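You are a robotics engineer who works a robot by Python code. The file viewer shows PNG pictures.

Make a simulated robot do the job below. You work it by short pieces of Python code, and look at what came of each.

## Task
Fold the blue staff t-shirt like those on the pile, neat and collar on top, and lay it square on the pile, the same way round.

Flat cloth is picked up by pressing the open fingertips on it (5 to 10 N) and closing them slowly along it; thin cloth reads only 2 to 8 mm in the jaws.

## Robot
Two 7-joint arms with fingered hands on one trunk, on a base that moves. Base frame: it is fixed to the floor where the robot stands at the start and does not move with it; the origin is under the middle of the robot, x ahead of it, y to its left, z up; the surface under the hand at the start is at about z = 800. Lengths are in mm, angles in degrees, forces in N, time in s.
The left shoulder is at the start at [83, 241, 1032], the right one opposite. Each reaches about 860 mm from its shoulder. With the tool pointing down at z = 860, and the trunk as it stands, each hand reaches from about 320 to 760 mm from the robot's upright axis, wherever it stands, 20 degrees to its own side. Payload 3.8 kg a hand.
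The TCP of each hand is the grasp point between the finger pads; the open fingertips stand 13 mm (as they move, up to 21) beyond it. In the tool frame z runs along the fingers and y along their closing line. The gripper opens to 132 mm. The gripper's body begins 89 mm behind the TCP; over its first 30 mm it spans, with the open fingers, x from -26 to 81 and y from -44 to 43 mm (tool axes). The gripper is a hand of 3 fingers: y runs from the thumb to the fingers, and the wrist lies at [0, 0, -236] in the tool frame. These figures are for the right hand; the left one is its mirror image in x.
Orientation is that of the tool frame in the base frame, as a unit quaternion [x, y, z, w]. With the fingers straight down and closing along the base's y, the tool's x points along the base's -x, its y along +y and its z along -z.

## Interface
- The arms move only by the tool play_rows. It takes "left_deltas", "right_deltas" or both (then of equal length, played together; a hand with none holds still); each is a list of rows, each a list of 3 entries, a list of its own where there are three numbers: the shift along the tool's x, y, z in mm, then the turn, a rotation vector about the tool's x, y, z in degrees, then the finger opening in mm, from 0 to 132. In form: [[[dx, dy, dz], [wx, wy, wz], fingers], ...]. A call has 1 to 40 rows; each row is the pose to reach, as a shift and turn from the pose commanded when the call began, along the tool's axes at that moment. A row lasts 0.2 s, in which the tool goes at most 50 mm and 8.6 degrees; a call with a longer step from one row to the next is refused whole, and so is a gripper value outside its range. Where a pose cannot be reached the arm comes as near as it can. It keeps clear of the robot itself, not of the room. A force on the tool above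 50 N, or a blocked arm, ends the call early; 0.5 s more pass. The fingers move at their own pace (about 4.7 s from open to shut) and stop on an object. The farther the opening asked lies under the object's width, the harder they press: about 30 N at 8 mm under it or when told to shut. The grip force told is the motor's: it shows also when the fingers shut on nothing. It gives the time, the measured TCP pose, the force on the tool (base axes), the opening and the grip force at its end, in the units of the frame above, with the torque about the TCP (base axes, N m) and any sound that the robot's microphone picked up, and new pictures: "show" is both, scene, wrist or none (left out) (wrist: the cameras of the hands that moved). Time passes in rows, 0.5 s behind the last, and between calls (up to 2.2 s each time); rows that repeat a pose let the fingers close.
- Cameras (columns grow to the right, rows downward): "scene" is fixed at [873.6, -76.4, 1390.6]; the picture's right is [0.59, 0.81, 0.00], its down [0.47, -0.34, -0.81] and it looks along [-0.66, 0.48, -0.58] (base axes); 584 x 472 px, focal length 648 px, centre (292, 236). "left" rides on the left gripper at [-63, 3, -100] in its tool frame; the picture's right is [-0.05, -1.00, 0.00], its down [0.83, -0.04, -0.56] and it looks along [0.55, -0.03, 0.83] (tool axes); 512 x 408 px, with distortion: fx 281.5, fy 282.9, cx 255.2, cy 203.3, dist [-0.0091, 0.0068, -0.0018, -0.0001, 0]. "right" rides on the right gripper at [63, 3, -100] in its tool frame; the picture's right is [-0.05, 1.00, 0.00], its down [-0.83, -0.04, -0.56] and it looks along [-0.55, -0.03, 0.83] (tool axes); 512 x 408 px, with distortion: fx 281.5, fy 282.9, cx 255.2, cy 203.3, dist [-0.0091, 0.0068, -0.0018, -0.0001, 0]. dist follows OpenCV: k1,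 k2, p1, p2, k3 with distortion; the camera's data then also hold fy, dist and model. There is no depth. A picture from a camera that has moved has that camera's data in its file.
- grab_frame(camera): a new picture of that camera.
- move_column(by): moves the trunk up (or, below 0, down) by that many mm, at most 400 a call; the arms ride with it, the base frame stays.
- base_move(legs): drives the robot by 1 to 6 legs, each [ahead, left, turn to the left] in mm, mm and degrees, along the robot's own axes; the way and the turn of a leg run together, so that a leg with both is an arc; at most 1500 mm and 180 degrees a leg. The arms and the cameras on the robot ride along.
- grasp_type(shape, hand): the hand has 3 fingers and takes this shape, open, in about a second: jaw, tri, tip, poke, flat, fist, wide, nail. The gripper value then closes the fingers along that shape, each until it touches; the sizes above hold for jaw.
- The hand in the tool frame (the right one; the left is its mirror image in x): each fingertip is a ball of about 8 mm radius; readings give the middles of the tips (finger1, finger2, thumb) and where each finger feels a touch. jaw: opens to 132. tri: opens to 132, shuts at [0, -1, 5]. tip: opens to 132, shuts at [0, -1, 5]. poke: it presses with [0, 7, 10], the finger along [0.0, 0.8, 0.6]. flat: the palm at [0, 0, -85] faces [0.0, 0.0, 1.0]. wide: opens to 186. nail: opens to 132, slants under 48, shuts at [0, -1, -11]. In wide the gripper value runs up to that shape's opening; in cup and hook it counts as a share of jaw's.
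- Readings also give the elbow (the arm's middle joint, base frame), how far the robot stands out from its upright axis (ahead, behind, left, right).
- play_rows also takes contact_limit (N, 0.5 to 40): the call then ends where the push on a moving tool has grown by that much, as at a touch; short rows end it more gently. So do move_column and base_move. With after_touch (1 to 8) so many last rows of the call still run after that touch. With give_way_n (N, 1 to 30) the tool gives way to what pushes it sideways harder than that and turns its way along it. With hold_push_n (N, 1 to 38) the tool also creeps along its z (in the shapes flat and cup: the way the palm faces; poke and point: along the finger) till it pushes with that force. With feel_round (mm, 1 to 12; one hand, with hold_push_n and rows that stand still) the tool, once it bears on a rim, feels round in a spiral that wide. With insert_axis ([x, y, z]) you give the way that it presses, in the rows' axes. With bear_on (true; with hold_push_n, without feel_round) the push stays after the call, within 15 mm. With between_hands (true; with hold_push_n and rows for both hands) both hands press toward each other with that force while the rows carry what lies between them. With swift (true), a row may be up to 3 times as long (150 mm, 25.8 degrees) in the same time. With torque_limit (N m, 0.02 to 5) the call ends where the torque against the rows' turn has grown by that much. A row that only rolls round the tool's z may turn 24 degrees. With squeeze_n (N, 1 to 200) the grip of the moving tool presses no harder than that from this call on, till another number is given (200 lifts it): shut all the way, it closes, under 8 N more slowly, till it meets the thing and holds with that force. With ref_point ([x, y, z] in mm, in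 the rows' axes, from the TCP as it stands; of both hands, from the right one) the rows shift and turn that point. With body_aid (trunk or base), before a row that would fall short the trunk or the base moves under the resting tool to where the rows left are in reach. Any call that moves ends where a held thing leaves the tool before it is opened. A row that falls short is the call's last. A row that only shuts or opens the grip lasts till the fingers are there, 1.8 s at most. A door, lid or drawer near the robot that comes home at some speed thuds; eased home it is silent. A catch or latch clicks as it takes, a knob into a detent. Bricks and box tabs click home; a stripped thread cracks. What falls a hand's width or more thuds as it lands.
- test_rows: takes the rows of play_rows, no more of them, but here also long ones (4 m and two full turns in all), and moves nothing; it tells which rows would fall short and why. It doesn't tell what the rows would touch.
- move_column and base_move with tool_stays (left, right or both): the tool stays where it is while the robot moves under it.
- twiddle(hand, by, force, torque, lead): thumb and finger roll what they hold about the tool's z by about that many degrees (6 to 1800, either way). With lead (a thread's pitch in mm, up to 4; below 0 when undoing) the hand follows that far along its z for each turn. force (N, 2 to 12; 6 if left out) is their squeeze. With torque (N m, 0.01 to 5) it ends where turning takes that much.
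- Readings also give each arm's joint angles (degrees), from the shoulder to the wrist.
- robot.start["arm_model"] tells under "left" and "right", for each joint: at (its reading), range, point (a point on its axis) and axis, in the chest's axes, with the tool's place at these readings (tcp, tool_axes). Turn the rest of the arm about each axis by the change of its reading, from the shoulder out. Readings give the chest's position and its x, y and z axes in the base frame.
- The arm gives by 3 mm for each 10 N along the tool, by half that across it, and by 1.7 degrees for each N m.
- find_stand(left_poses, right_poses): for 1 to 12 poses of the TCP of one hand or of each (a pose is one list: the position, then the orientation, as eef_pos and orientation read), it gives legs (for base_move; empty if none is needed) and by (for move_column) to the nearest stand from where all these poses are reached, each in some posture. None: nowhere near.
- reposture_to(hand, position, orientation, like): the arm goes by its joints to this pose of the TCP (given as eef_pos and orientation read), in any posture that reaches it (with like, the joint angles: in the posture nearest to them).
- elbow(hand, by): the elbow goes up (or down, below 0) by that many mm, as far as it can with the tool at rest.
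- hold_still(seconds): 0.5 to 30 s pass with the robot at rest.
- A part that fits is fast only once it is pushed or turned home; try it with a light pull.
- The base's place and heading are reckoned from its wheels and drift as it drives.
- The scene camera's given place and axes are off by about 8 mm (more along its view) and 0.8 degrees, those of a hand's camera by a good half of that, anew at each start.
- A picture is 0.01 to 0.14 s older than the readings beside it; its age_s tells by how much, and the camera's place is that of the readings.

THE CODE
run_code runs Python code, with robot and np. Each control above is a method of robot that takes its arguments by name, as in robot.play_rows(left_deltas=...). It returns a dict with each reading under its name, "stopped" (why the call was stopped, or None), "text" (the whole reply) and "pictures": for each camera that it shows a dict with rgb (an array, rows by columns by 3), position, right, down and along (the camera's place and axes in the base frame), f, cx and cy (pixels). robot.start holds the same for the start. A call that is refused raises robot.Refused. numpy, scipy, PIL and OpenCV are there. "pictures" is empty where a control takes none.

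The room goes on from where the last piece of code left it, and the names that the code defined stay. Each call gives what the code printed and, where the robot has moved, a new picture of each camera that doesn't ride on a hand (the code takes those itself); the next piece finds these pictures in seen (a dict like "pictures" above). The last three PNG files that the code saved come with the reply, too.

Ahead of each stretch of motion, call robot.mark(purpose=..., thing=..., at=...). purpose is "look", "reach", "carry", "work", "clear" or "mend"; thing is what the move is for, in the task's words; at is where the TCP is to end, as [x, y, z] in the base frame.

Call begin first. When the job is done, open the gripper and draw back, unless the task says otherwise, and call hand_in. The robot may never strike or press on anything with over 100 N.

Request:
begin()

```text
The code runs in /workdir/runs/start0.
clock: 0.0
left_eef_pos: [370.8, 399.0, 1085.6]
left_orientation: [0.001, 1.0, 0.0, 0.004]
left_force: [0.0, 0.0, 0.0]
left_ft_torque: [0.0, 0.0, 0.0]
left_width: 131.9
left_grip_force: 0.0
left_shape: jaw
left_fingertips: [[-12.2, 74.2, 5.0], [11.9, 73.6, 5.1], [0.2, -75.1, 3.6]]
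left_joint angles: [53.3, 133.3, -3.0, 102.0, -46.3, 101.0, -68.3]
left_elbow: [94.0, 485.9, 1243.0]
right_eef_pos: [434.4, 62.1, 1029.6]
right_orientation: [-0.003, 1.0, -0.003, -0.003]
right_force: [0.0, 0.0, 0.0]
right_ft_torque: [0.0, 0.0, 0.0]
right_width: 131.9
right_grip_force: 0.1
right_shape: jaw
right_fingertips: [[12.1, 73.7, 5.0], [-12.1, 73.2, 5.4], [0.4, -74.9, 4.1]]
right_joint angles: [147.1, 35.9, -78.6, 84.9, 119.3, -96.7, -7.3]
right_elbow: [374.0, -224.8, 1218.8]
trunk travel left (down, up): [-344.0, 138.0]
robot x, y, heading: [-1.1, -2.2, -0.0]
stands out: [480.0, 280.0, 560.0, 300.0]
chest position: [47.8, -0.0, 1043.2]
chest axes: [[0.8698, 0.0, -0.4934], [0.0, 1.0, 0.0], [0.4934, 0.0, 0.8698]]
at 0 s; pictures: scene
```

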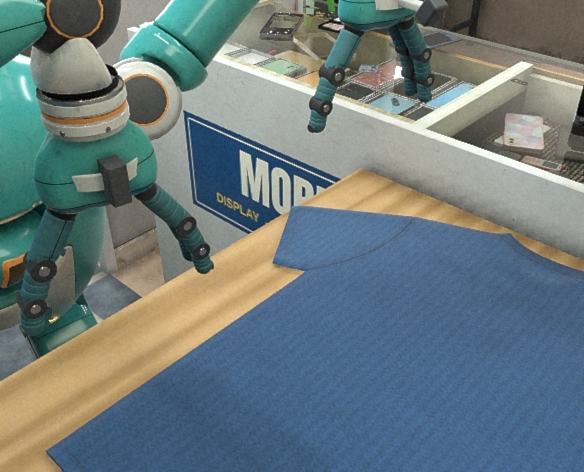

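```python
from PIL import Image
print(robot.start.keys())
pics={}
for c in ['scene','left','right']:
    r=robot.grab_frame(camera=c)
    p=r['pictures'][c]
    pics[c]=p
    print(c,{k:v for k,v in p.items() if k!='rgb'})
    Image.fromarray(p['rgb']).resize((p['rgb'].shape[1]*2,p['rgb'].shape[0]*2),Image.LANCZOS).save(f'{c}0.png')
print(robot.start['arm_model'])
print(r.keys())
```

```text
dict_keys(['stopped', 'text', 'clock', 'left_eef_pos', 'left_orientation', 'left_force', 'left_ft_torque', 'left_width', 'left_grip_force', 'left_shape', 'left_fingertips', 'left_joint angles', 'left_elbow', 'right_eef_pos', 'right_orientation', 'right_force', 'right_ft_torque', 'right_width', 'right_grip_force', 'right_shape', 'right_fingertips', 'right_joint angles', 'right_elbow', 'trunk travel left (down, up)', 'robot x, y, heading', 'stands out', 'chest position', 'chest axes', 'pictures', 'arm_model'])
scene {'position': array([ 873.6,  -76.4, 1390.6]), 'right': array([0.5927, 0.8054, 0.    ]), 'down': array([ 0.4671, -0.3437, -0.8146]), 'along': array([-0.6562,  0.4828, -0.58  ]), 'f': 648.4, 'cx': 292.0, 'cy': 236.0, 'age_s': 0.027}
left {'position': array([ 433.9,  402.8, 1185.4]), 'right': array([ 0.051 , -0.9987,  0.0017]), 'down': array([-0.835 , -0.0417,  0.5486]), 'along': array([-0.5479, -0.0295, -0.8361]), 'f': 281.5, 'cx': 255.2, 'cy': 203.3, 'fy': 282.9, 'dist': array([-0.0091,  0.0068, -0.0018, -0.0001,  0.    ]), 'model': 'radial', 'age_s': 0.038}
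right {'position': array([ 372.6,   66. , 1130.5]), 'right': array([ 0.0465,  0.9989, -0.0081]), 'down': array([ 0.8337, -0.0344,  0.5511]), 'along': array([ 0.5503, -0.0323, -0.8344]), 'f': 281.5, 'cx': 255.2, 'cy': 203.3, 'fy': 282.9, 'dist': array([-0.0091,  0.0068, -0.0018, -0.0001,  0.    ]), 'model': 'radial', 'age_s': 0.018}
{'left': {'at': [53.3, 133.29, -2.98, 101.98, -46.32, 101.01, -68.31], 'range': [[-66.0, 170.0], [-23.0, 147.0], [-147.0, 147.0], [2.0, 144.0], [-164.0, 164.0], [-115.0, 115.0], [-172.0, 172.0]], 'point': [[20.0, 173.9, 0.0], [36.4, 240.5, 7.8], [2.2, 315.9, 57.8], [-58.6, 485.9, 196.4], [1.1, 472.6, 275.1], [141.5, 398.9, 400.9], [169.0, 398.9, 353.3]], 'axis': [[0.0, -0.9553, -0.2955], [0.5976, -0.237, 0.766], [0.3528, -0.7802, -0.5166], [0.688, 0.5904, -0.4219], [-0.6936, 0.364, -0.6217], [0.3207, 0.9287, 0.186], [-0.5007, -0.0004, 0.8656]], 'slides': [False, False, False, False, False, False, False], 'tcp': [259.8, 399.0, 196.4], 'tool_axes': [[-0.8656, 0.0012, -0.5007], [0.0008, 1.0, 0.0009], [0.5007, 0.0004, -0.8656]]}, 'right': {'at': [147.14, 35.92, -78.64, 84.9, 119.25, -96.72, -7.29], 'range': [[-66.0, 170.0], [-23.0, 147.0], [-147.0, 147.0], [2.0, 144.0], [-164.0, 164.0], [-115.0, 115.0], [-172.0, 172.0]], 'point': [[20.0, -173.9, 0.0], [31.1, -231.8, 35.9], [80.8, -238.8, 118.5], [196.9, -225.5, 313.9], [216.9, -136.3, 353.7], [227.2, 63.3, 385.3], [254.1, 63.0, 337.3]], 'axis': [[0.0, -0.9553, 0.2955], [0.84, -0.1603, -0.5183], [0.5138, -0.0718, 0.8549], [-0.8579, -0.0366, 0.5125], [0.0511, 0.9864, 0.156], [0.8653, -0.1217, 0.4863], [0.4892, -0.006, -0.8721]], 'slides': [False, False, False, False, False, False, False], 'tcp': [342.8, 61.9, 179.1], 'tool_axes': [[-0.8721, -0.0052, -0.4892], [-0.0016, 1.0, -0.0078], [0.4892, -0.006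, -0.8721]]}}
dict_keys(['stopped', 'text', 'taken', 'pictures'])
at 0 s; pictures: scene0.png, left0.png, right0.png
```

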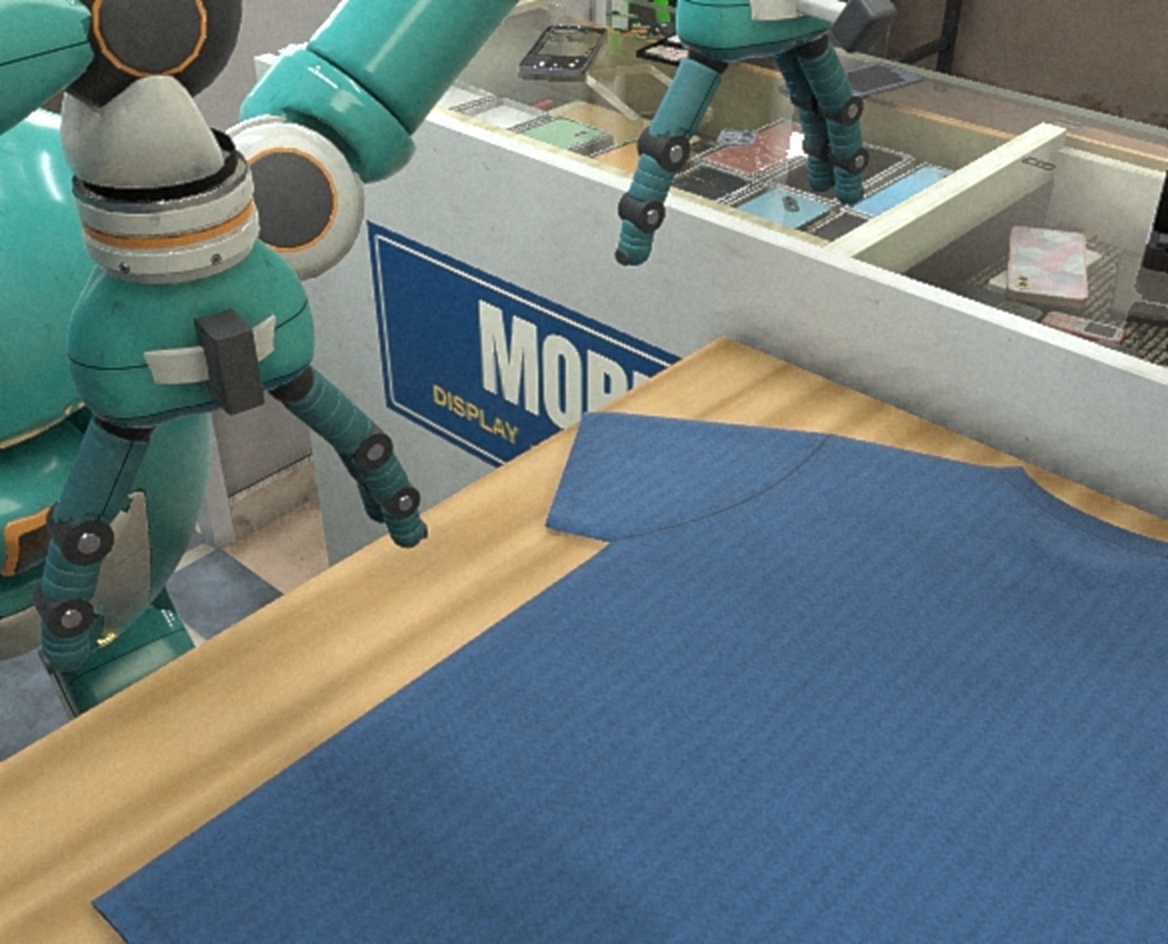

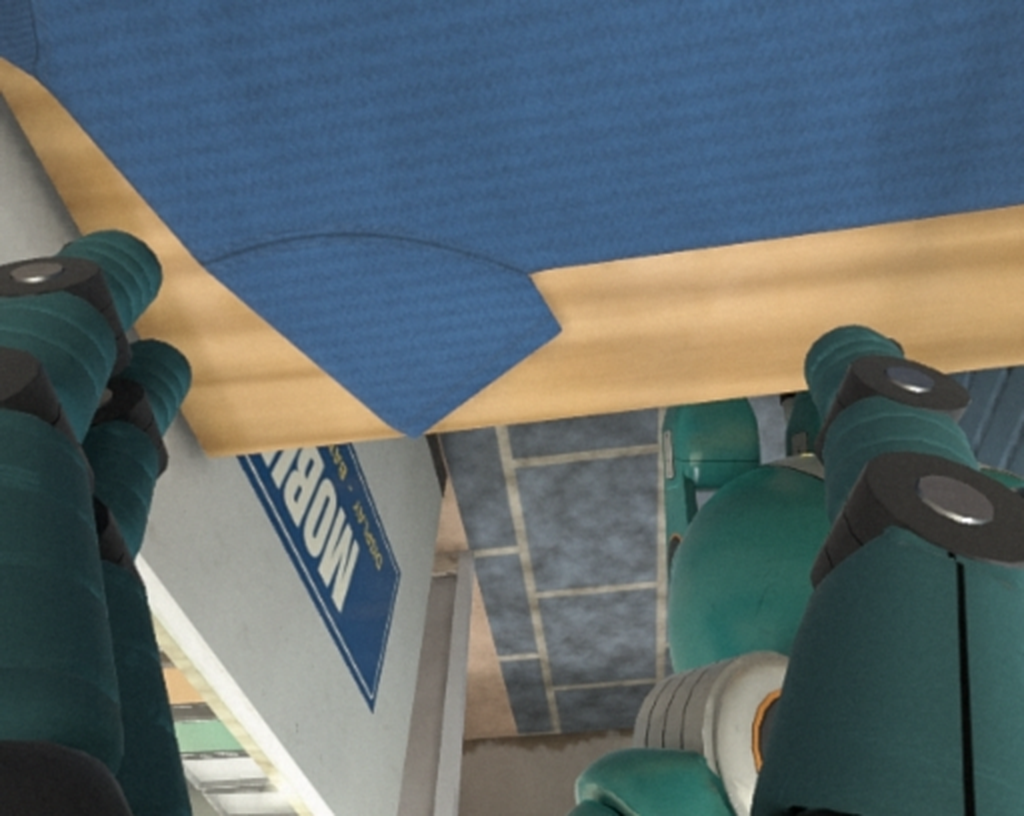

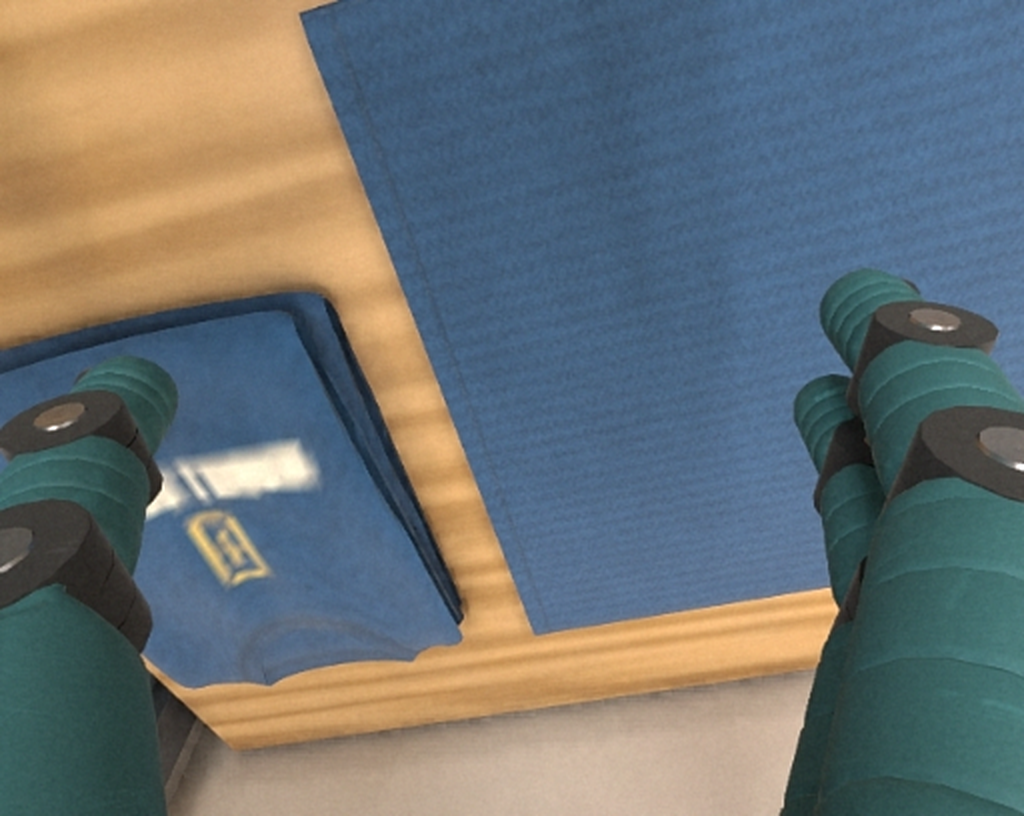

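```python
import cv2
from scipy.spatial.transform import Rotation as R
def proj(p,P):
    P=np.asarray(P,float); d=P-p['position']
    x=d@p['right']; y=d@p['down']; z=d@p['along']
    z=np.where(z>1,z,np.nan)
    a=x/z;b=y/z
    if 'dist' in p:
        k1,k2,p1,p2,k3=p['dist']; r2=a*a+b*b
        f=1+k1*r2+k2*r2**2+k3*r2**3
        a,b=a*f+2*p1*a*b+p2*(r2+2*a*a), b*f+p1*(r2+2*b*b)+2*p2*a*b
    return np.stack([p['f']*a+p['cx'],p.get('fy',p['f'])*b+p['cy']],-1)
def ray(p,u,v):
    if 'dist' in p:
        K=np.array([[p['f'],0,p['cx']],[0,p['fy'],p['cy']],[0,0,1]])
        a,b=cv2.undistortPoints(np.array([[[u,v]]],float),K,np.array(p['dist']))[0,0]
    else: a,b=(u-p['cx'])/p['f'],(v-p['cy'])/p['f']
    d=a*p['right']+b*p['down']+p['along']; return d/np.linalg.norm(d)
def bp(p,u,v,z=800):
    d=ray(p,u,v); t=(z-p['position'][2])/d[2]; return p['position']+t*d
def tri(obs):
    A=np.zeros((3,3));b=np.zeros(3)
    for p,u,v in obs:
        d=ray(p,u,v);M=np.eye(3)-np.outer(d,d);A+=M;b+=M@p['position']
    return np.linalg.solve(A,b)
def ortho(p,z=800,xr=(150,1150),yr=(-500,800),s=1.0,grid=True):
    # up = +x, left=+y
    xs=np.arange(xr[1],xr[0],-1/s); ys=np.arange(yr[1],yr[0],-1/s)
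    X,Y=np.meshgrid(xs,ys,indexing='ij')
    uv=proj(p,np.stack([X,Y,np.full_like(X,z)],-1))
    uv=np.nan_to_num(uv,nan=-10).astype(np.float32)
    im=cv2.remap(p['rgb'],uv[...,0],uv[...,1],cv2.INTER_CUBIC)
    if grid: im=addgrid(im,xr,yr,s)
    return im
def addgrid(im,xr,yr,s):
    im=np.ascontiguousarray(im); ov=im.copy()
    for x in range(int(np.ceil(xr[0]/100))*100,xr[1]+1,100):
        r=int((xr[1]-x)*s); cv2.line(ov,(0,r),(im.shape[1],r),(255,255,255),1); cv2.putText(im,str(x),(2,r-2),0,0.45,(255,255,0),1);cv2.putText(ov,str(x),(2,r-2),0,0.45,(255,255,0),1)
    for y in range(int(np.ceil(yr[0]/100))*100,yr[1]+1,100):
        c=int((yr[1]-y)*s); cv2.line(ov,(c,0),(c,im.shape[0]),(255,255,255),1); cv2.putText(im,str(y),(c+2,12),0,0.45,(255,255,0),1);cv2.putText(ov,str(y),(c+2,12),0,0.45,(255,255,0),1)
    return cv2.addWeighted(im,0.7,ov,0.3,0)
def save(im,n): Image.fromarray(im).save(n)
for c in pics: save(ortho(pics[c]),f'o_{c}.png')
S,L,Rr=pics['scene'],pics['left'],pics['right']
print('sleeve tip',bp(S,586/2,412/2),bp(L,414/2,437/2),tri([(S,293,206),(L,207,218.5)]))
print('sleeve low',bp(S,546/2,526/2),bp(L,562/2,328/2),tri([(S,273,263),(L,281,164)]))
print('armpit',bp(S,609/2,541/2),bp(L,530/2,273/2),tri([(S,304.5,270.5),(L,265,136.5)]))
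print('shoulder',bp(S,828/2,434/2),bp(L,205/2,265/2),tri([(S,414,217),(L,102.5,132.5)]))
print('hem near',bp(S,93/2,903/2),bp(Rr,301/2,14/2),tri([(S,46.5,451.5),(Rr,150.5,7)]))
print('hem far',bp(Rr,535/2,634/2))
print('table corner',bp(S,724/2,337/2),bp(L,207/2,455/2),bp(Rr,235/2,750/2))
print('neck',bp(S,1022/2,467/2))
```

```text
sleeve tip [136.4284966  468.06160255 800.        ] [146.5619566 469.3516946 800.       ] [142.83555581 467.52703691 800.87176518]
sleeve low [244.33032323 351.58770861 800.        ] [253.35051196 354.11338083 800.        ] [249.94814142 351.90302834 800.79520783]
armpit [286.24297179 378.42349068 800.        ] [294.54072181 381.07536821 800.        ] [291.60231761 378.81773864 801.22783363]
shoulder [280.62351187 607.95386379 800.        ] [288.75299354 609.8623251  800.        ] [288.71768232 603.9278512  806.02213606]
hem near [370.03504226 -32.23016375 800.        ] [360.38951963 -37.53237646 800.        ] [361.96809991 -35.37937934 793.82936687]
hem far [852.08877355  64.71033791 800.        ]
table corner [109.30032718 645.78696352 800.        ] [117.89665983 649.90590942 800.        ] [1066.92140175 -298.51719299  800.        ]
neck [404.88095965 697.76422217 800.        ]
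at 0 s; pictures: o_scene.png, o_left.png, o_right.png
```

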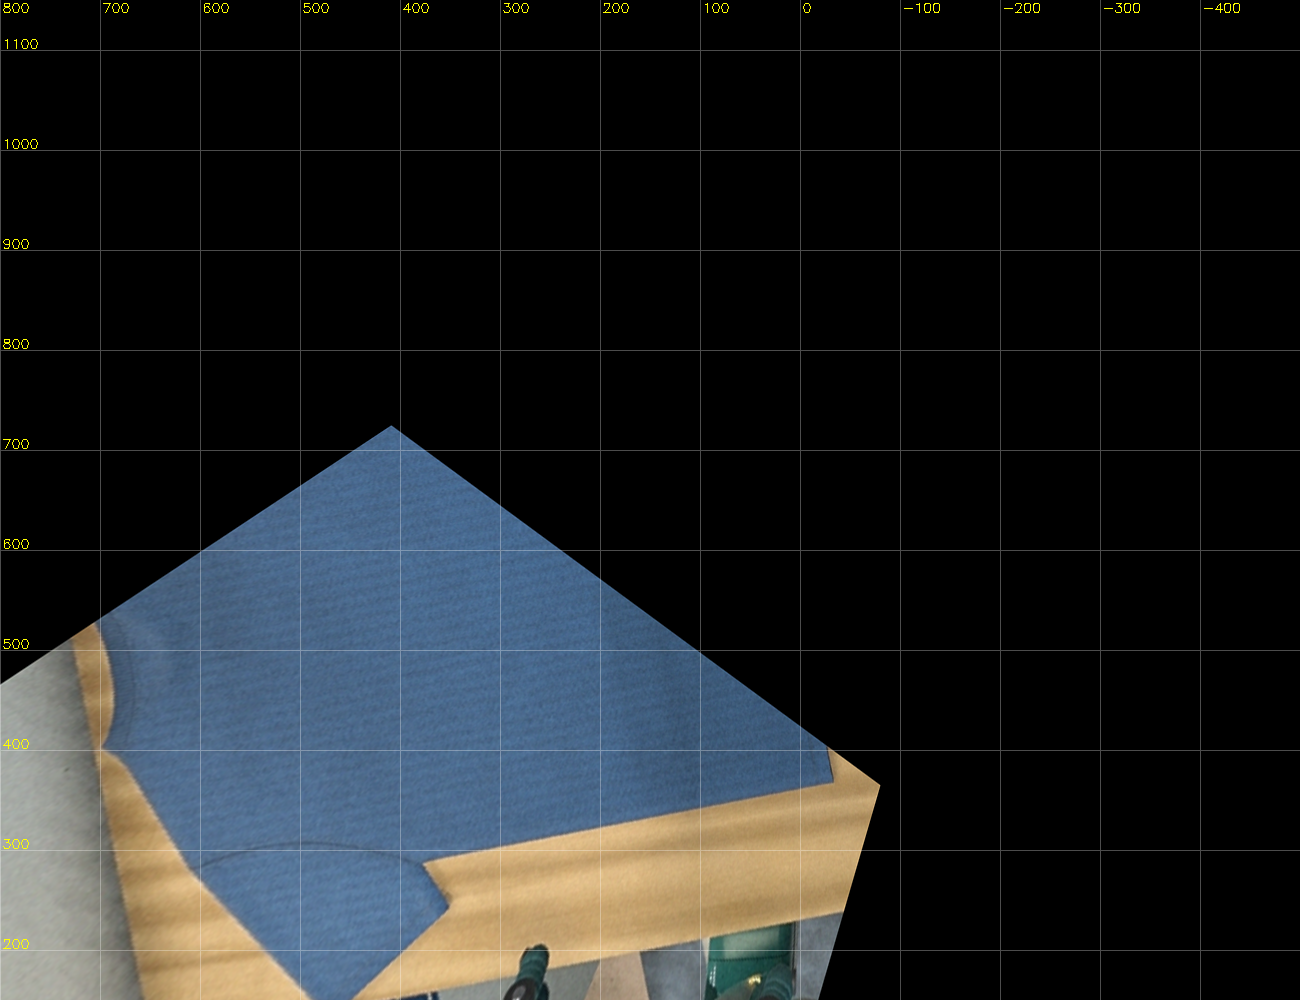

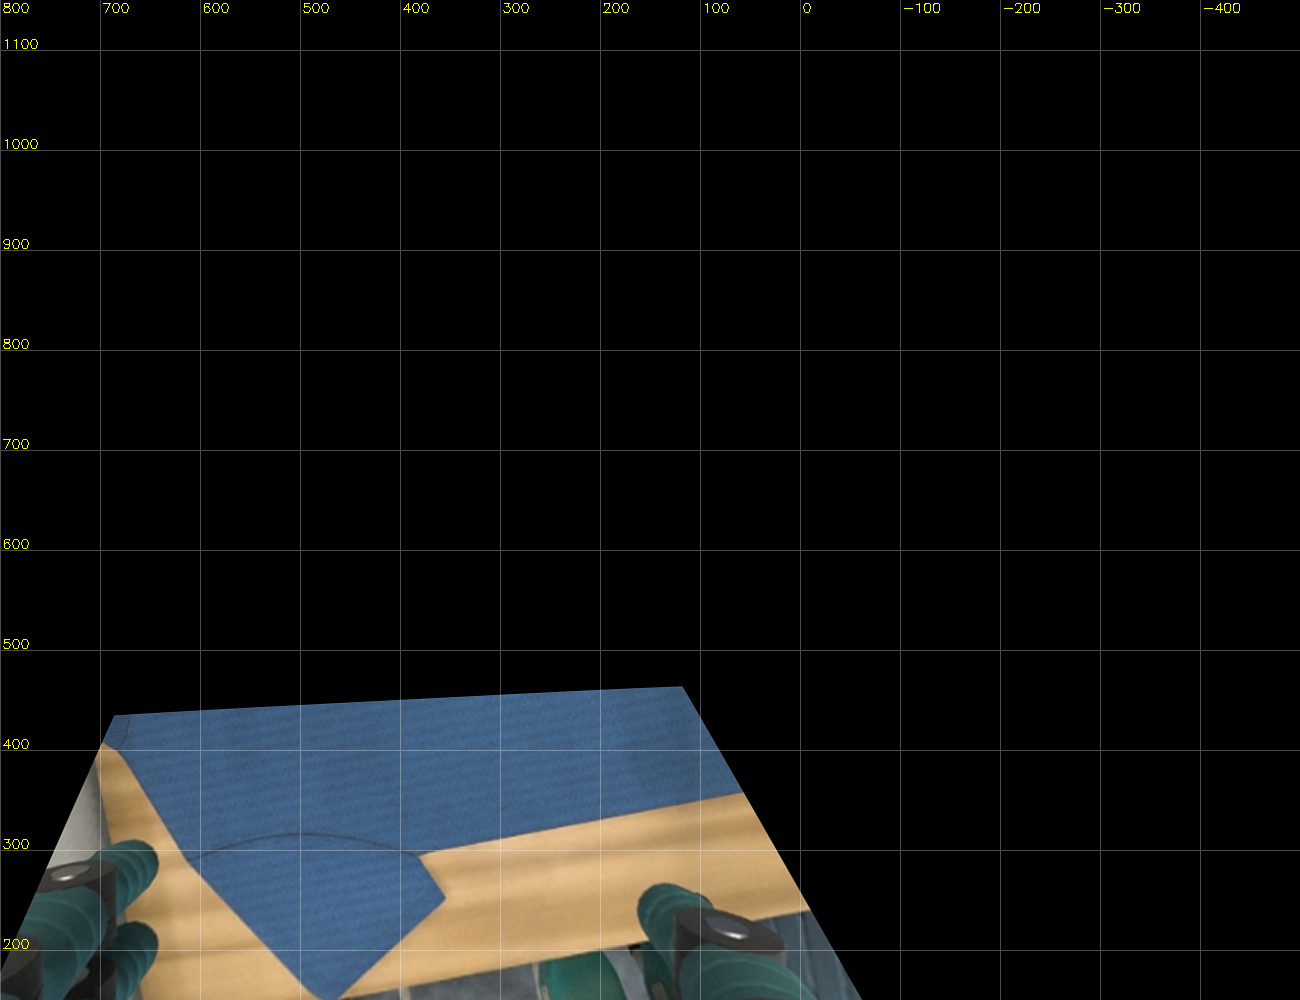

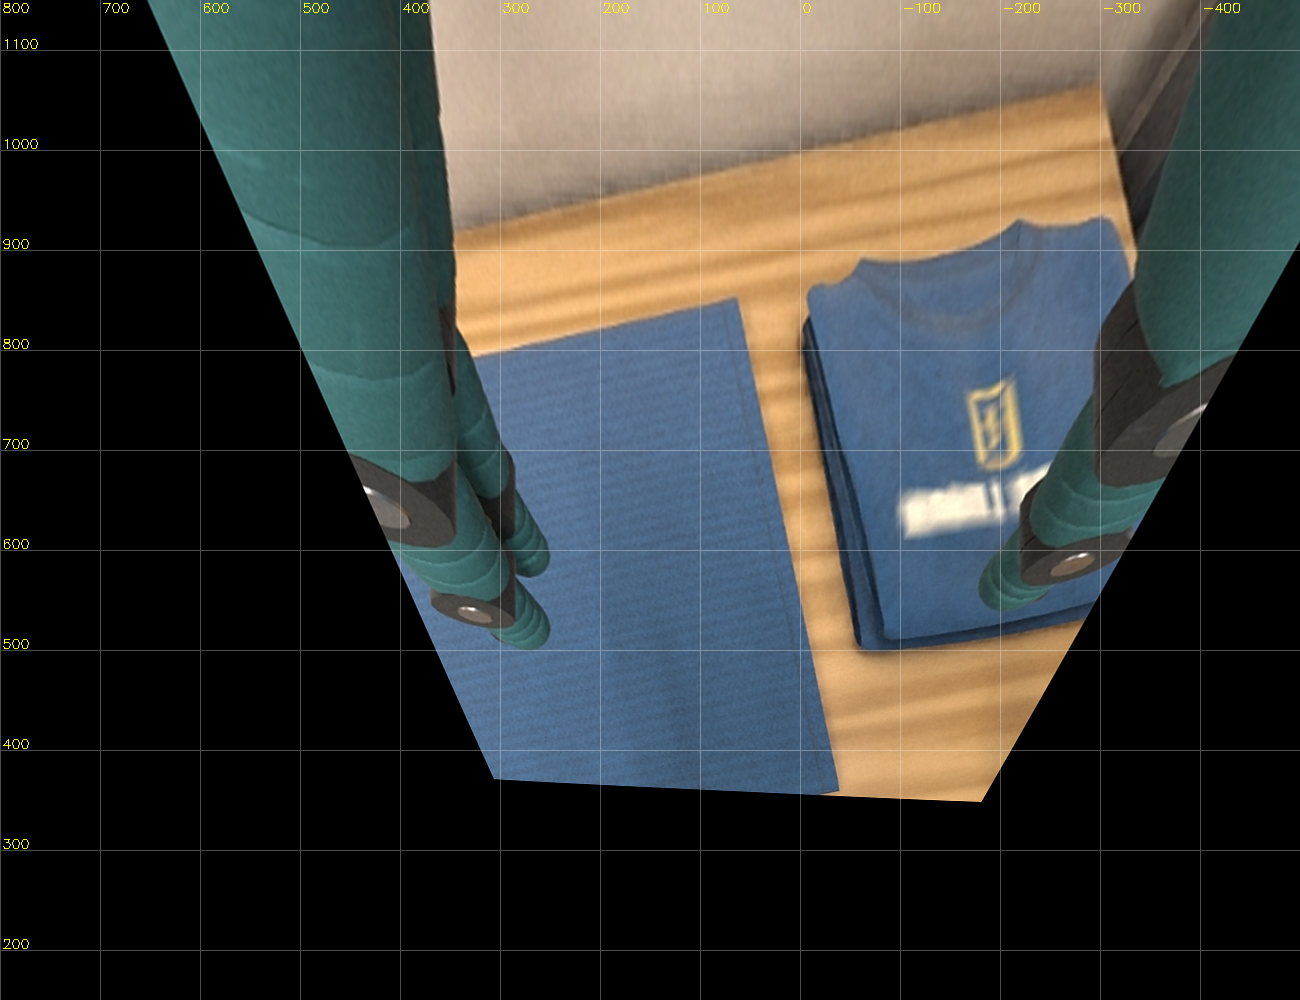

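```python
TH=np.radians(11.3)
U=np.array([np.cos(TH),np.sin(TH),0]);V=np.array([-np.sin(TH),np.cos(TH),0]);Z=np.array([0,0,1.])
def T(u,v,z): return u*U+v*V+z*Z
def toT(p): p=np.asarray(p,float); return np.array([p@U,p@V,p[2]])
def ori(yaw=0,tu=0,tv=0):
    # yaw: about z from (tool y along +V); tu: fingers lean toward +U by tu deg; tv: fingers lean toward +V
    R0=R.from_rotvec(Z*(TH+np.radians(yaw)))*R.from_quat([0,1,0,0])
    w=-V*np.radians(tu)+U*np.radians(tv)
    return R.from_rotvec(w)*R0
def pose(p,r): return [float(x) for x in list(p)+list(r.as_quat())]
print(ori(0,30,0).apply([0,0,1]),ori(0,0,30).apply([0,0,1]))
for n,p in [('tip',(143,468,800)),('low',(250,352,800)),('pit',(291,379,800)),('sh',(285,608,800)),('neck',(405,698,800)),('hemS',(370,-32,800)),('hemR',(360.4,-37.5,800)),('hemfar',(852,64.7,800)),('c1',(113,648,800)),('c2',(1067,-298.5,800))]:
    print(n,toT(p).round())
for name,lp,rp in [('near',[pose(T(270,425,813),ori(180))],[pose(T(375,-85,813),ori(0))]),
                   ('far',[pose(T(940,425,813),ori(180))],[pose(T(830,-85,813),ori(0))]),
                   ('far30',[pose(T(940,425,813),ori(180,30))],[pose(T(830,-85,813),ori(0,20))]),
                   ('far45',[pose(T(940,425,813),ori(180,45))],[pose(T(830,-85,813),ori(0,30))])]:
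    r=robot.find_stand(left_poses=lp,right_poses=rp); print(name,r['text'] if r else r)
```

```text
[ 0.49030733  0.09797307 -0.8660254 ] [-0.09797307  0.49030733 -0.8660254 ]
tip [232. 431. 800.]
low [314. 296. 800.]
pit [360. 315. 800.]
sh [399. 540. 800.]
neck [534. 605. 800.]
hemS [ 357. -104.  800.]
hemR [ 346. -107.  800.]
hemfar [ 848. -104.  800.]
c1 [238. 613. 800.]
c2 [ 988. -502.  800.]
near legs: []
by: 0.0
far legs: None
by: None
far30 legs: [[150.0, 225.0, 0.0]]
by: 100.0
far45 legs: [[150.0, 225.0, 0.0]]
by: 100.0
at 0 s; pictures: scene
```

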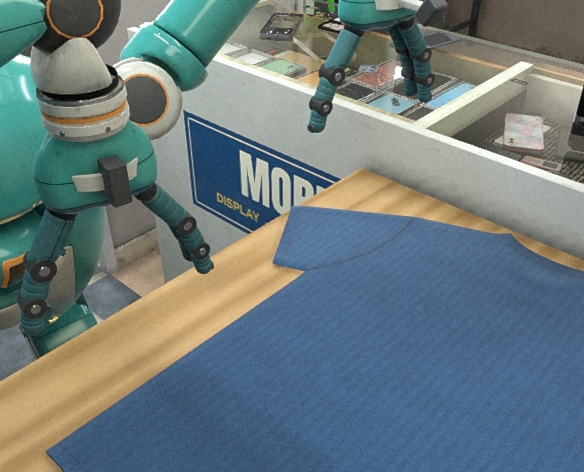

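```python
from scipy.optimize import least_squares
AM=robot.start['arm_model']
st=dict(robot.start)
def fk(h,q,cp,ca):
    m=AM[h]; Rm=np.eye(3); t=np.zeros(3); pts=[]
    for i in range(7):
        p=np.array(m['point'][i]); a=np.array(m['axis'][i]); a=a/np.linalg.norm(a)
        pts.append(Rm@p+t)
        Ri=R.from_rotvec(a*np.radians(q[i]-m['at'][i])).as_matrix()
        t=t+Rm@(p-Ri@p); Rm=Rm@Ri
    tcp=Rm@np.array(m['tcp'])+t; ax=Rm@np.array(m['tool_axes']).T
    C=np.array(ca).T
    return C@tcp+cp, C@ax, np.array(pts)@C.T+cp
for h in ['left','right']:
    p,a,pts=fk(h,st[h+'_joint angles'],np.array(st['chest position']),st['chest axes'])
    print(h,p.round(1),a.round(2).tolist(),pts.round())
for tu in [0,15,30,45,60]:
  for u in [860,900,940]:
    r=robot.find_stand(left_poses=[pose(T(u,425,813),ori(180,tu))],right_poses=[pose(T(830,-85,813),ori(0,min(tu,30)))]); print(tu,u,r['text'].replace('\n',' '))
```

```text
left [ 370.6  398.9 1085.7] [[-1.0, 0.0, 0.01], [0.0, 1.0, 0.0], [-0.01, 0.0, -1.0]] [[  65.  174. 1033.]
 [  83.  240. 1032.]
 [  78.  316. 1092.]
 [  94.  486. 1243.]
 [ 184.  473. 1282.]
 [ 369.  399. 1322.]
 [ 369.  399. 1267.]]
right [ 434.    62.2 1029.7] [[-1.0, -0.01, -0.01], [-0.01, 1.0, -0.01], [0.01, -0.01, -1.0]] [[  65. -174. 1033.]
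 [  93. -232. 1059.]
 [ 177. -239. 1106.]
 [ 374. -225. 1219.]
 [ 411. -136. 1244.]
 [ 436.   63. 1266.]
 [ 435.   63. 1211.]]
0 860 legs: None by: None
0 900 legs: None by: None
0 940 legs: None by: None
15 860 legs: [[150.0, 225.0, 0.0]] by: 100.0
15 900 legs: [[150.0, 225.0, 0.0]] by: 100.0
15 940 legs: None by: None
30 860 legs: [[150.0, 225.0, 0.0]] by: 100.0
30 900 legs: [[150.0, 225.0, 0.0]] by: 100.0
30 940 legs: [[150.0, 225.0, 0.0]] by: 100.0
45 860 legs: [[150.0, 225.0, 0.0], [0.0, 0.0, 15.0]] by: 100.0
45 900 legs: [[150.0, 225.0, 0.0]] by: 100.0
45 940 legs: [[150.0, 225.0, 0.0]] by: 100.0
60 860 legs: [[150.0, 150.0, 0.0], [0.0, 0.0, 15.0]] by: 100.0
60 900 legs: [[150.0, 225.0, 0.0], [0.0, 0.0, 15.0]] by: 100.0
60 940 legs: [[150.0, 225.0, 0.0]] by: 100.0
at 0 s; pictures: scene
```

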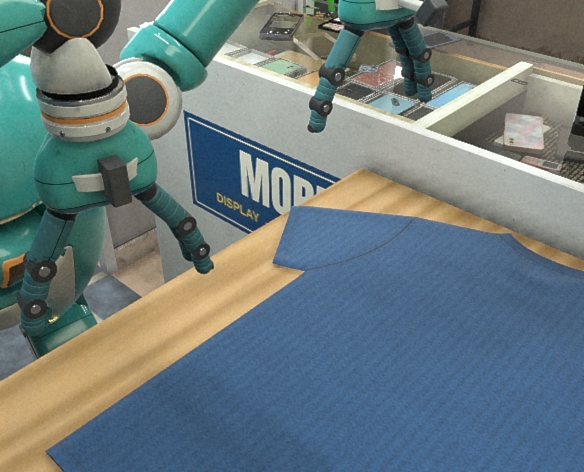

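```python
from scipy.spatial.transform import Slerp
for u,v in [(430,110),(830,245),(1168,378)]:
    d=ray(S,u/2,v/2); t=(620-S['position']@V)/(d@V); print('counter top',toT(S['position']+t*d).round())
cmd={h:(np.array(st[h+'_eef_pos']),R.from_quat(st[h+'_orientation']),132.) for h in ['left','right']}
def meas(h): return np.array(st[h+'_eef_pos']),R.from_quat(st[h+'_orientation'])
def sync(h,g=None):
    p,r=meas(h); cmd[h]=(p,r,cmd[h][2] if g is None else g)
def rows(h,path):
    p0,r0,_=cmd[h]; out=[]
    for p,r,g in path:
        out.append([[float(x) for x in r0.inv().apply(np.asarray(p)-p0)],[float(x) for x in np.degrees((r0.inv()*r).as_rotvec())],float(g)])
    return out
def steps(h,path):
    pp=[cmd[h]]+list(path)
    return (round(max(np.linalg.norm(b[0]-a[0]) for a,b in zip(pp,pp[1:])),1),round(max(np.degrees((a[1].inv()*b[1]).magnitude()) for a,b in zip(pp,pp[1:])),1))
def rep(r=None):
    print('stopped:',st.get('stopped'),'clock',st.get('clock'))
    for h in ['left','right']:
        p,q=meas(h)
        print(h,'T',toT(p).round(1),'zdir',toT(q.apply([0,0,1])).round(2),'ydir',toT(q.apply([0,1,0])).round(2),'F',st[h+'_force'],'w',st[h+'_width'],'g',st[h+'_grip_force'],'q',st[h+'_joint angles'])
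def upd(r):
    for k,v in r.items():
        if k!='pictures': st[k]=v
def play(left=None,right=None,verbose=False,**kw):
    a={}
    if left is not None: a['left_deltas']=rows('left',left)
    if right is not None: a['right_deltas']=rows('right',right)
    r=robot.play_rows(**a,**kw); upd(r)
    for h,pa in (('left',left),('right',right)):
        if pa is not None:
            cmd[h]=pa[-1]
            if r['stopped'] or 'hold_push_n' in kw or np.linalg.norm(meas(h)[0]-pa[-1][0])>6: sync(h)
    if verbose: print(r['text'])
    else: rep()
    return r
def test(left=None,right=None):
    a={}
    if left is not None: a['left_deltas']=rows('left',left); print('L steps',steps('left',left))
    if right is not None: a['right_deltas']=rows('right',right); print('R steps',steps('right',right))
    r=robot.test_rows(**a); print(r['text']); return r
def ease(n,a=0.2,b=0.2):
    t=(np.arange(n)+0.5)/n; w=np.minimum(1,np.minimum(t/a if a else 1,(1-t)/b if b else 1)); w=np.maximum(w,0.15)*np.ones(n); return np.cumsum(w)/w.sum()
def bez(P,t):
    P=[np.asarray(p,float) for p in P]
    while len(P)>1: P=[(1-t)*a+t*b for a,b in zip(P,P[1:])]
    return P[0]
def seg(a,b,n,via=(),e=(0.2,0.2),g=None):
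    sl=Slerp([0,1],R.concatenate([a[1],b[1]]))
    return [(bez([a[0],*via,b[0]],t),sl(min(t,1.0)),(a[2]+(b[2]-a[2])*t) if g is None else g) for t in ease(n,*e)]
def snap(*cs,tag='',k=2):
    out=[]
    for c in cs:
        p=robot.grab_frame(camera=c)['pictures'][c]; out.append(p); pics[c+tag]=p
        Image.fromarray(p['rgb']).resize((p['rgb'].shape[1]*k,p['rgb'].shape[0]*k),Image.LANCZOS).save(f'{c}{tag}.png')
    return out
def orthoT(p,z=800,ur=(200,1020),vr=(-520,680),s=1.0,grid=True):
    us=np.arange(ur[1],ur[0],-1/s); vs=np.arange(vr[1],vr[0],-1/s)
    A,B=np.meshgrid(us,vs,indexing='ij')
    uv=proj(p,A[...,None]*U+B[...,None]*V+z*Z)
    uv=np.clip(np.nan_to_num(uv,nan=-10),-10,2000).astype(np.float32)
    im=cv2.remap(p['rgb'],uv[...,0],uv[...,1],cv2.INTER_CUBIC)
    return addgrid(im,ur,vr,s) if grid else im
def ik(h,p,r,q0,cp=None,ca=None):
    cp=np.array(st['chest position']) if cp is None else cp; ca=st['chest axes'] if ca is None else ca
    rg=np.array(AM[h]['range']); q0=np.clip(np.array(q0,float),rg[:,0]+2.1,rg[:,1]-2.1)
    def f(q):
        a,b,_=fk(h,q,cp,ca)
        return np.r_[a-p,300*(R.from_matrix(b)*r.inv()).as_rotvec(),0.02*(q-q0)]
    s=least_squares(f,q0,bounds=(rg[:,0]+2,rg[:,1]-2)); return s.x,np.linalg.norm(s.fun[:6])
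def follow(h,path,q=None,every=1,**kw):
    q=st[h+'_joint angles'] if q is None else q
    for i,(p,r,g) in enumerate(path):
        q,e=ik(h,p,r,q,**kw)
        if i%every==0 or i==len(path)-1: print(h,i,toT(p).round(),q.round(),round(e,1))
    return q
for yl in (90,-90):
    pl=seg(cmd['left'],(T(280,418,850),ori(yl),40),20,via=[T(280,418,1000)])
    q=follow('left',pl,every=30); follow('left',seg(pl[-1],(T(660,418,830),ori(yl),0),10,via=[T(470,418,1100)]),q,every=4); test(left=pl)
for yr in (90,-90):
    pr=seg(cmd['right'],(T(385,-80,850),ori(yr),40),20,via=[T(385,-80,1000)])
    q=follow('right',pr,every=30); follow('right',seg(pr[-1],(T(560,-80,830),ori(yr),0),10,via=[T(470,-80,1000)]),q,every=4); test(right=pr)
```

```text
counter top [-165.  620.  915.]
counter top [328. 620. 920.]
counter top [616. 620. 909.]
left 0 [ 439.  320. 1084.] [ 55. 133.  -5. 103. -46. 101. -67.] 0.0
left 19 [280. 418. 850.] [105. 145. -90. 140. -77.  78.  28.] 45.2
left 0 [292. 418. 865.] [113. 145. -90. 138. -76.  85.  28.] 39.3
left 4 [470. 418. 970.] [130. 121. -85. 106. -73. 103.  26.] 0.0
left 8 [648. 418. 846.] [115.  91. -94.  67. -73.  83.  11.] 0.0
left 9 [660. 418. 830.] [113.  88. -94.  63. -72.  81.   9.] 0.0
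L steps (np.float64(23.2), np.float64(6.3))
left hand would fall short: row 12, 13, 14, 15, 16, 17, 18, 19, 20 (row 12: joint 2, 6 at its end (1 is at the shoulder); short by 9.0 mm and 3.0 degrees; another posture of the arm reaches the last pose; with body_aid the robot looks for a place from which the rows are in reach)
left fingertips at the last pose, as now bent (base frame): [[118.0, 462.0, 845.0], [123.0, 438.0, 845.0], [266.0, 479.0, 846.0]]
left 0 [ 439.  320. 1084.] [ 55. 133.  -4. 103. -47. 101. -69.] 0.0
left 19 [280. 418. 850.] [ 105.  145.  -90.  140.  -77.   78. -152.] 45.2
left 0 [292. 418. 865.] [ 113.  145.  -90.  138.  -76.   85. -152.] 39.3
left 4 [470. 418. 970.] [ 130.  121.  -85.  106.  -73.  103. -154.] 0.0
left 8 [648. 418. 846.] [ 115.   91.  -94.   67.  -73.   83. -169.] 0.0
left 9 [660. 418. 830.] [ 106.   88.  -84.   63.  -76.   84. -170.] 0.0
L steps (np.float64(23.2), np.float64(4.9))
left hand would fall short: row 12, 13, 14, 15, 16, 17, 18, 19, 20 (row 12: joint 2, 6 at its end (1 is at the shoulder); short by 9.0 mm and 2.0 degrees; another posture of the arm reaches the last pose; with body_aid the robot looks for a place from which the rows are in reach)
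left fingertips at the last pose, as now bent (base frame): [[268.0, 468.0, 845.0], [263.0, 491.0, 845.0], [119.0, 450.0, 846.0]]
right 0 [ 437.  -25. 1029.] [147.  36. -78.  85. 119. -97.  -8.] 0.0
right 19 [385. -80. 850.] [122.  44. -76. 116.  97. -88. -93.] 0.0
right 0 [390. -80. 859.] [123.  44. -75. 115.  99. -88. -94.] 0.0
right 4 [471. -80. 920.] [ 128.   41.  -73.   94.  103.  -95. -109.] 0.0
right 8 [554. -80. 840.] [ 122.   32.  -78.   73.   95.  -89. -124.] 0.0
right 9 [560. -80. 830.] [ 121.   31.  -79.   71.   95.  -89. -125.] 0.0
R steps (np.float64(16.4), np.float64(6.3))
every row is in reach
right fingertips at the last pose, as now bent (base frame): [[323.0, -29.0, 845.0], [319.0, -6.0, 845.0], [467.0, 12.0, 846.0]]
right 0 [ 437.  -25. 1029.] [147.  36. -79.  85. 119. -97.  -6.] 0.0
right 19 [385. -80. 850.] [142.  45. -99. 116. 109. -68.  83.] 0.0
right 0 [390. -80. 859.] [143.  45. -99. 115. 110. -69.  81.] 0.0
right 4 [471. -80. 920.] [144.  43. -95.  94. 117. -79.  65.] 0.0
right 8 [554. -80. 840.] [134.  32. -99.  73. 112. -76.  53.] 0.0
right 9 [560. -80. 830.] [133.  31. -99.  71. 112. -76.  52.] 0.0
R steps (np.float64(16.4), np.float64(4.9))
every row is in reach
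right fingertips at the last pose, as now bent (base frame): [[464.0, 23.0, 845.0], [468.0, 0.0, 845.0], [320.0, -18.0, 846.0]]
at 0 s; pictures: scene
```

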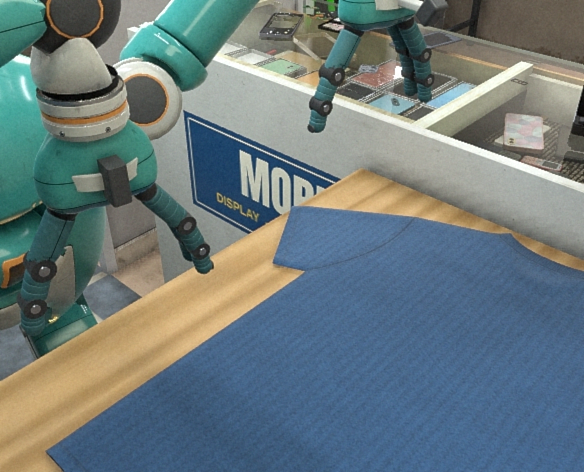

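```python
rng=np.random.default_rng(0)
def allik(h,p,r,n=60,**kw):
    rg=np.array(AM[h]['range']); out=[]
    cp=kw.get('cp',np.array(st['chest position'])); ca=kw.get('ca',st['chest axes'])
    for i in range(n):
        q,e=ik(h,p,r,rng.uniform(rg[:,0],rg[:,1]),cp,ca)
        if e<2 and all(np.abs(q-o[0]).max()>15 for o in out):
            out.append((q,np.min(np.minimum(q-rg[:,0],rg[:,1]-q)),toT(fk(h,q,cp,ca)[2][3])))
    out.sort(key=lambda o:-o[1]); return out
for y in (90,-90):
  for o in allik('left',T(280,418,813),ori(y))[:12]: print(y,o[0].round(),round(o[1]),o[2].round())
print('end')
for o in allik('left',T(660,418,830),ori(90))[:12]: print(o[0].round(),round(o[1]),o[2].round())
```

```text
90 [-61.  67.  75. 141. -87.  76.  28.] 3 [  11.  528. 1118.]
90 [ -41.   62.   69.  141.   90.  -93. -151.] 3 [   5.  535. 1033.]
90 [-36.  60.  68. 142. -90.  97.  29.] 2 [   7.  534. 1012.]
90 [-20.  54.  65. 142. -93. 113.  28.] 2 [ 24. 522. 935.]
90 [ -20.   54.   65.  142.   87. -113. -152.] 2 [ 24. 522. 934.]
90 [ 168.   47.  116.  142.   75.   34. -124.] 2 [ 355.  263. 1293.]
90 [ 168.   47.  116.  142. -105.  -34.   56.] 2 [ 355.  263. 1293.]
-90 [ -63.   67.   76.  141.  -87.   75. -152.] 3 [  12.  527. 1125.]
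-90 [ -29.   58.   66.  142.   89. -104.   29.] 2 [ 12. 530. 977.]
-90 [-64.  67.  76. 141.  94. -74.  28.] 2 [  13.  526. 1128.]
-90 [168.  47. 116. 142.  75.  34.  56.] 2 [ 355.  263. 1293.]
-90 [ 168.   47.  116.  142. -105.  -34. -124.] 2 [ 355.  263. 1293.]
-90 [ -20.   54.   65.  142.  -93.  113. -152.] 2 [ 24. 522. 934.]
end
[101.  87. -75.  62. -79.  86.  10.] 29 [ 362.  443. 1081.]
[ 130.   85. -122.   62.  -60.   74.    6.] 25 [ 369.  422. 1134.]
[131.  34. 124.  62.  67.  77. -51.] 23 [ 455.  207. 1120.]
[117.  28. 100.  63. -87. -94. 126.] 21 [ 462.  194. 1046.]
[ 79.  80. -34.  62. -99.  99.  11.] 16 [ 365.  443. 1023.]
[110.  28.  90.  63. 105. 102. -53.] 13 [ 461.  201. 1014.]
[ 107.   28.   84.   63.  -69. -105.  128.] 10 [459. 207. 999.]
[-58. 138.  67.  47. -59.  79.   2.] 8 [ 365.  402. 1110.]
[  74.   73.  -16.   61. -113.  107.    8.] 8 [371. 432. 989.]
[-51. 140.  51.  47. -49.  75.  -1.] 7 [ 368.  392. 1124.]
[  91.   85.  -58.   62.   94.  -91. -169.] 3 [ 362.  446. 1060.]
[ 103.   87.  -78.   63.  102.  -85. -170.] 2 [ 363.  443. 1084.]
at 0 s; pictures: none, as the robot has not moved
```

```python
def fs(lp,rp):
    a={}
    if lp: a['left_poses']=[pose(*x) for x in lp]
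    if rp: a['right_poses']=[pose(*x) for x in rp]
    return robot.find_stand(**a)['text'].replace('\n',' ')
print(fs([(T(270,418,813),ori(90)),(T(470,418,1000),ori(90)),(T(680,418,830),ori(90))],[(T(380,-80,813),ori(-90)),(T(570,-80,813),ori(-90))]))
print(fs([(T(250,418,813),ori(90)),(T(470,418,1000),ori(90)),(T(700,418,830),ori(90))],[(T(380,-80,813),ori(-90)),(T(570,-80,813),ori(-90))]))
for u in range(740,941,20):
    print(u,fs([(T(u,425,813),ori(90))],None),'|',fs(None,[(T(u,-85,813),ori(-90))]))
```

```text
legs: [[150.0, 0.0, 0.0]] by: 100.0
legs: [[150.0, 0.0, 0.0]] by: 100.0
740 legs: [[150.0, 150.0, 0.0]] by: 100.0 | legs: [[75.0, 75.0, 0.0], [0.0, 0.0, 30.0]] by: 0.0
760 legs: [[150.0, 150.0, 0.0]] by: 100.0 | legs: [[150.0, 75.0, 0.0], [0.0, 0.0, 30.0]] by: 100.0
780 legs: [[150.0, 225.0, 0.0]] by: 100.0 | legs: [[150.0, 150.0, 0.0], [0.0, 0.0, 30.0]] by: 100.0
800 legs: [[150.0, 150.0, 0.0], [0.0, 0.0, -15.0]] by: 100.0 | legs: [[75.0, 0.0, 0.0], [0.0, 0.0, 60.0]] by: 0.0
820 legs: [[150.0, 150.0, 0.0], [0.0, 0.0, -15.0]] by: 100.0 | legs: [[75.0, 0.0, 0.0], [0.0, 0.0, 60.0]] by: 0.0
840 legs: [[150.0, 150.0, 0.0], [0.0, 0.0, -15.0]] by: 100.0 | legs: [[75.0, 0.0, 0.0], [0.0, 0.0, 60.0]] by: 0.0
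860 legs: [[150.0, 150.0, 0.0], [0.0, 0.0, -15.0]] by: 100.0 | legs: [[75.0, 0.0, 0.0], [0.0, 0.0, 60.0]] by: 0.0
880 legs: [[150.0, 150.0, 0.0], [0.0, 0.0, -15.0]] by: 100.0 | legs: [[75.0, 0.0, 0.0], [0.0, 0.0, 60.0]] by: 0.0
900 legs: [[150.0, 150.0, 0.0], [0.0, 0.0, -15.0]] by: 100.0 | legs: [[75.0, 0.0, 0.0], [0.0, 0.0, 60.0]] by: 0.0
920 legs: None by: None | legs: None by: None
940 legs: None by: None | legs: None by: None
at 0 s; pictures: scene
```

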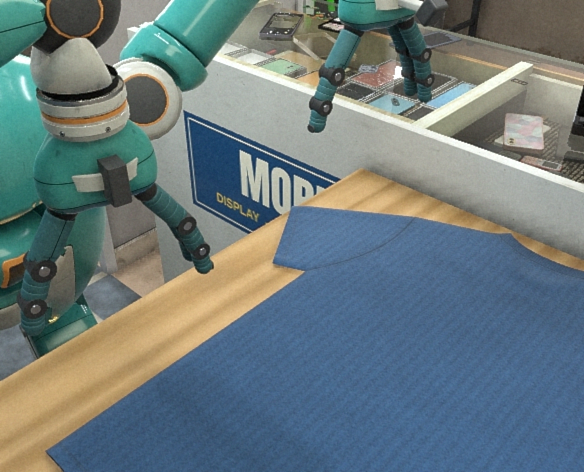

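```python
robot.mark(purpose='reach',thing='blue staff t-shirt',at=[434,62,1130])
r=robot.move_column(by=100); upd(r); print(r['text'])
sync('left');sync('right')
snap('left','right',tag='1')
```

```text
clock: 1.8
left_eef_pos: [372.5, 399.4, 1183.9]
left_orientation: [0.001, 1.0, 0.001, 0.003]
left_force: [-0.4, 0.0, 0.2]
left_ft_torque: [0.0, -0.08, -0.01]
left_width: 131.9
left_grip_force: 0.0
left_shape: jaw
left_fingertips: [[-12.2, 74.2, 5.0], [11.9, 73.6, 5.1], [0.2, -75.1, 3.6]]
left_joint angles: [16.5, 131.5, 16.6, 95.6, -47.7, 97.8, -70.1]
left_elbow: [88.0, 478.1, 1359.0]
right_eef_pos: [436.1, 62.3, 1127.2]
right_orientation: [-0.003, 1.0, -0.003, -0.003]
right_force: [0.9, -0.5, -0.6]
right_ft_torque: [0.08, 0.14, -0.01]
right_width: 131.9
right_grip_force: 0.0
right_shape: jaw
right_fingertips: [[12.1, 73.7, 5.0], [-12.1, 73.2, 5.4], [0.4, -74.9, 4.1]]
right_joint angles: [116.7, 23.8, -51.6, 77.3, 96.7, -114.8, -8.0]
right_elbow: [371.1, -200.0, 1237.9]
trunk travel left (down, up): [-444.0, 38.0]
robot x, y, heading: [-1.1, -2.2, -0.0]
stands out: [480.0, 280.0, 550.0, 300.0]
chest position: [13.7, 0.3, 1148.5]
chest axes: [[0.9589, -0.0001, -0.2838], [0.0001, 1.0, -0.0002], [0.2838, 0.0002, 0.9589]]
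at 2 s; pictures: scene, left1.png, right1.png
```

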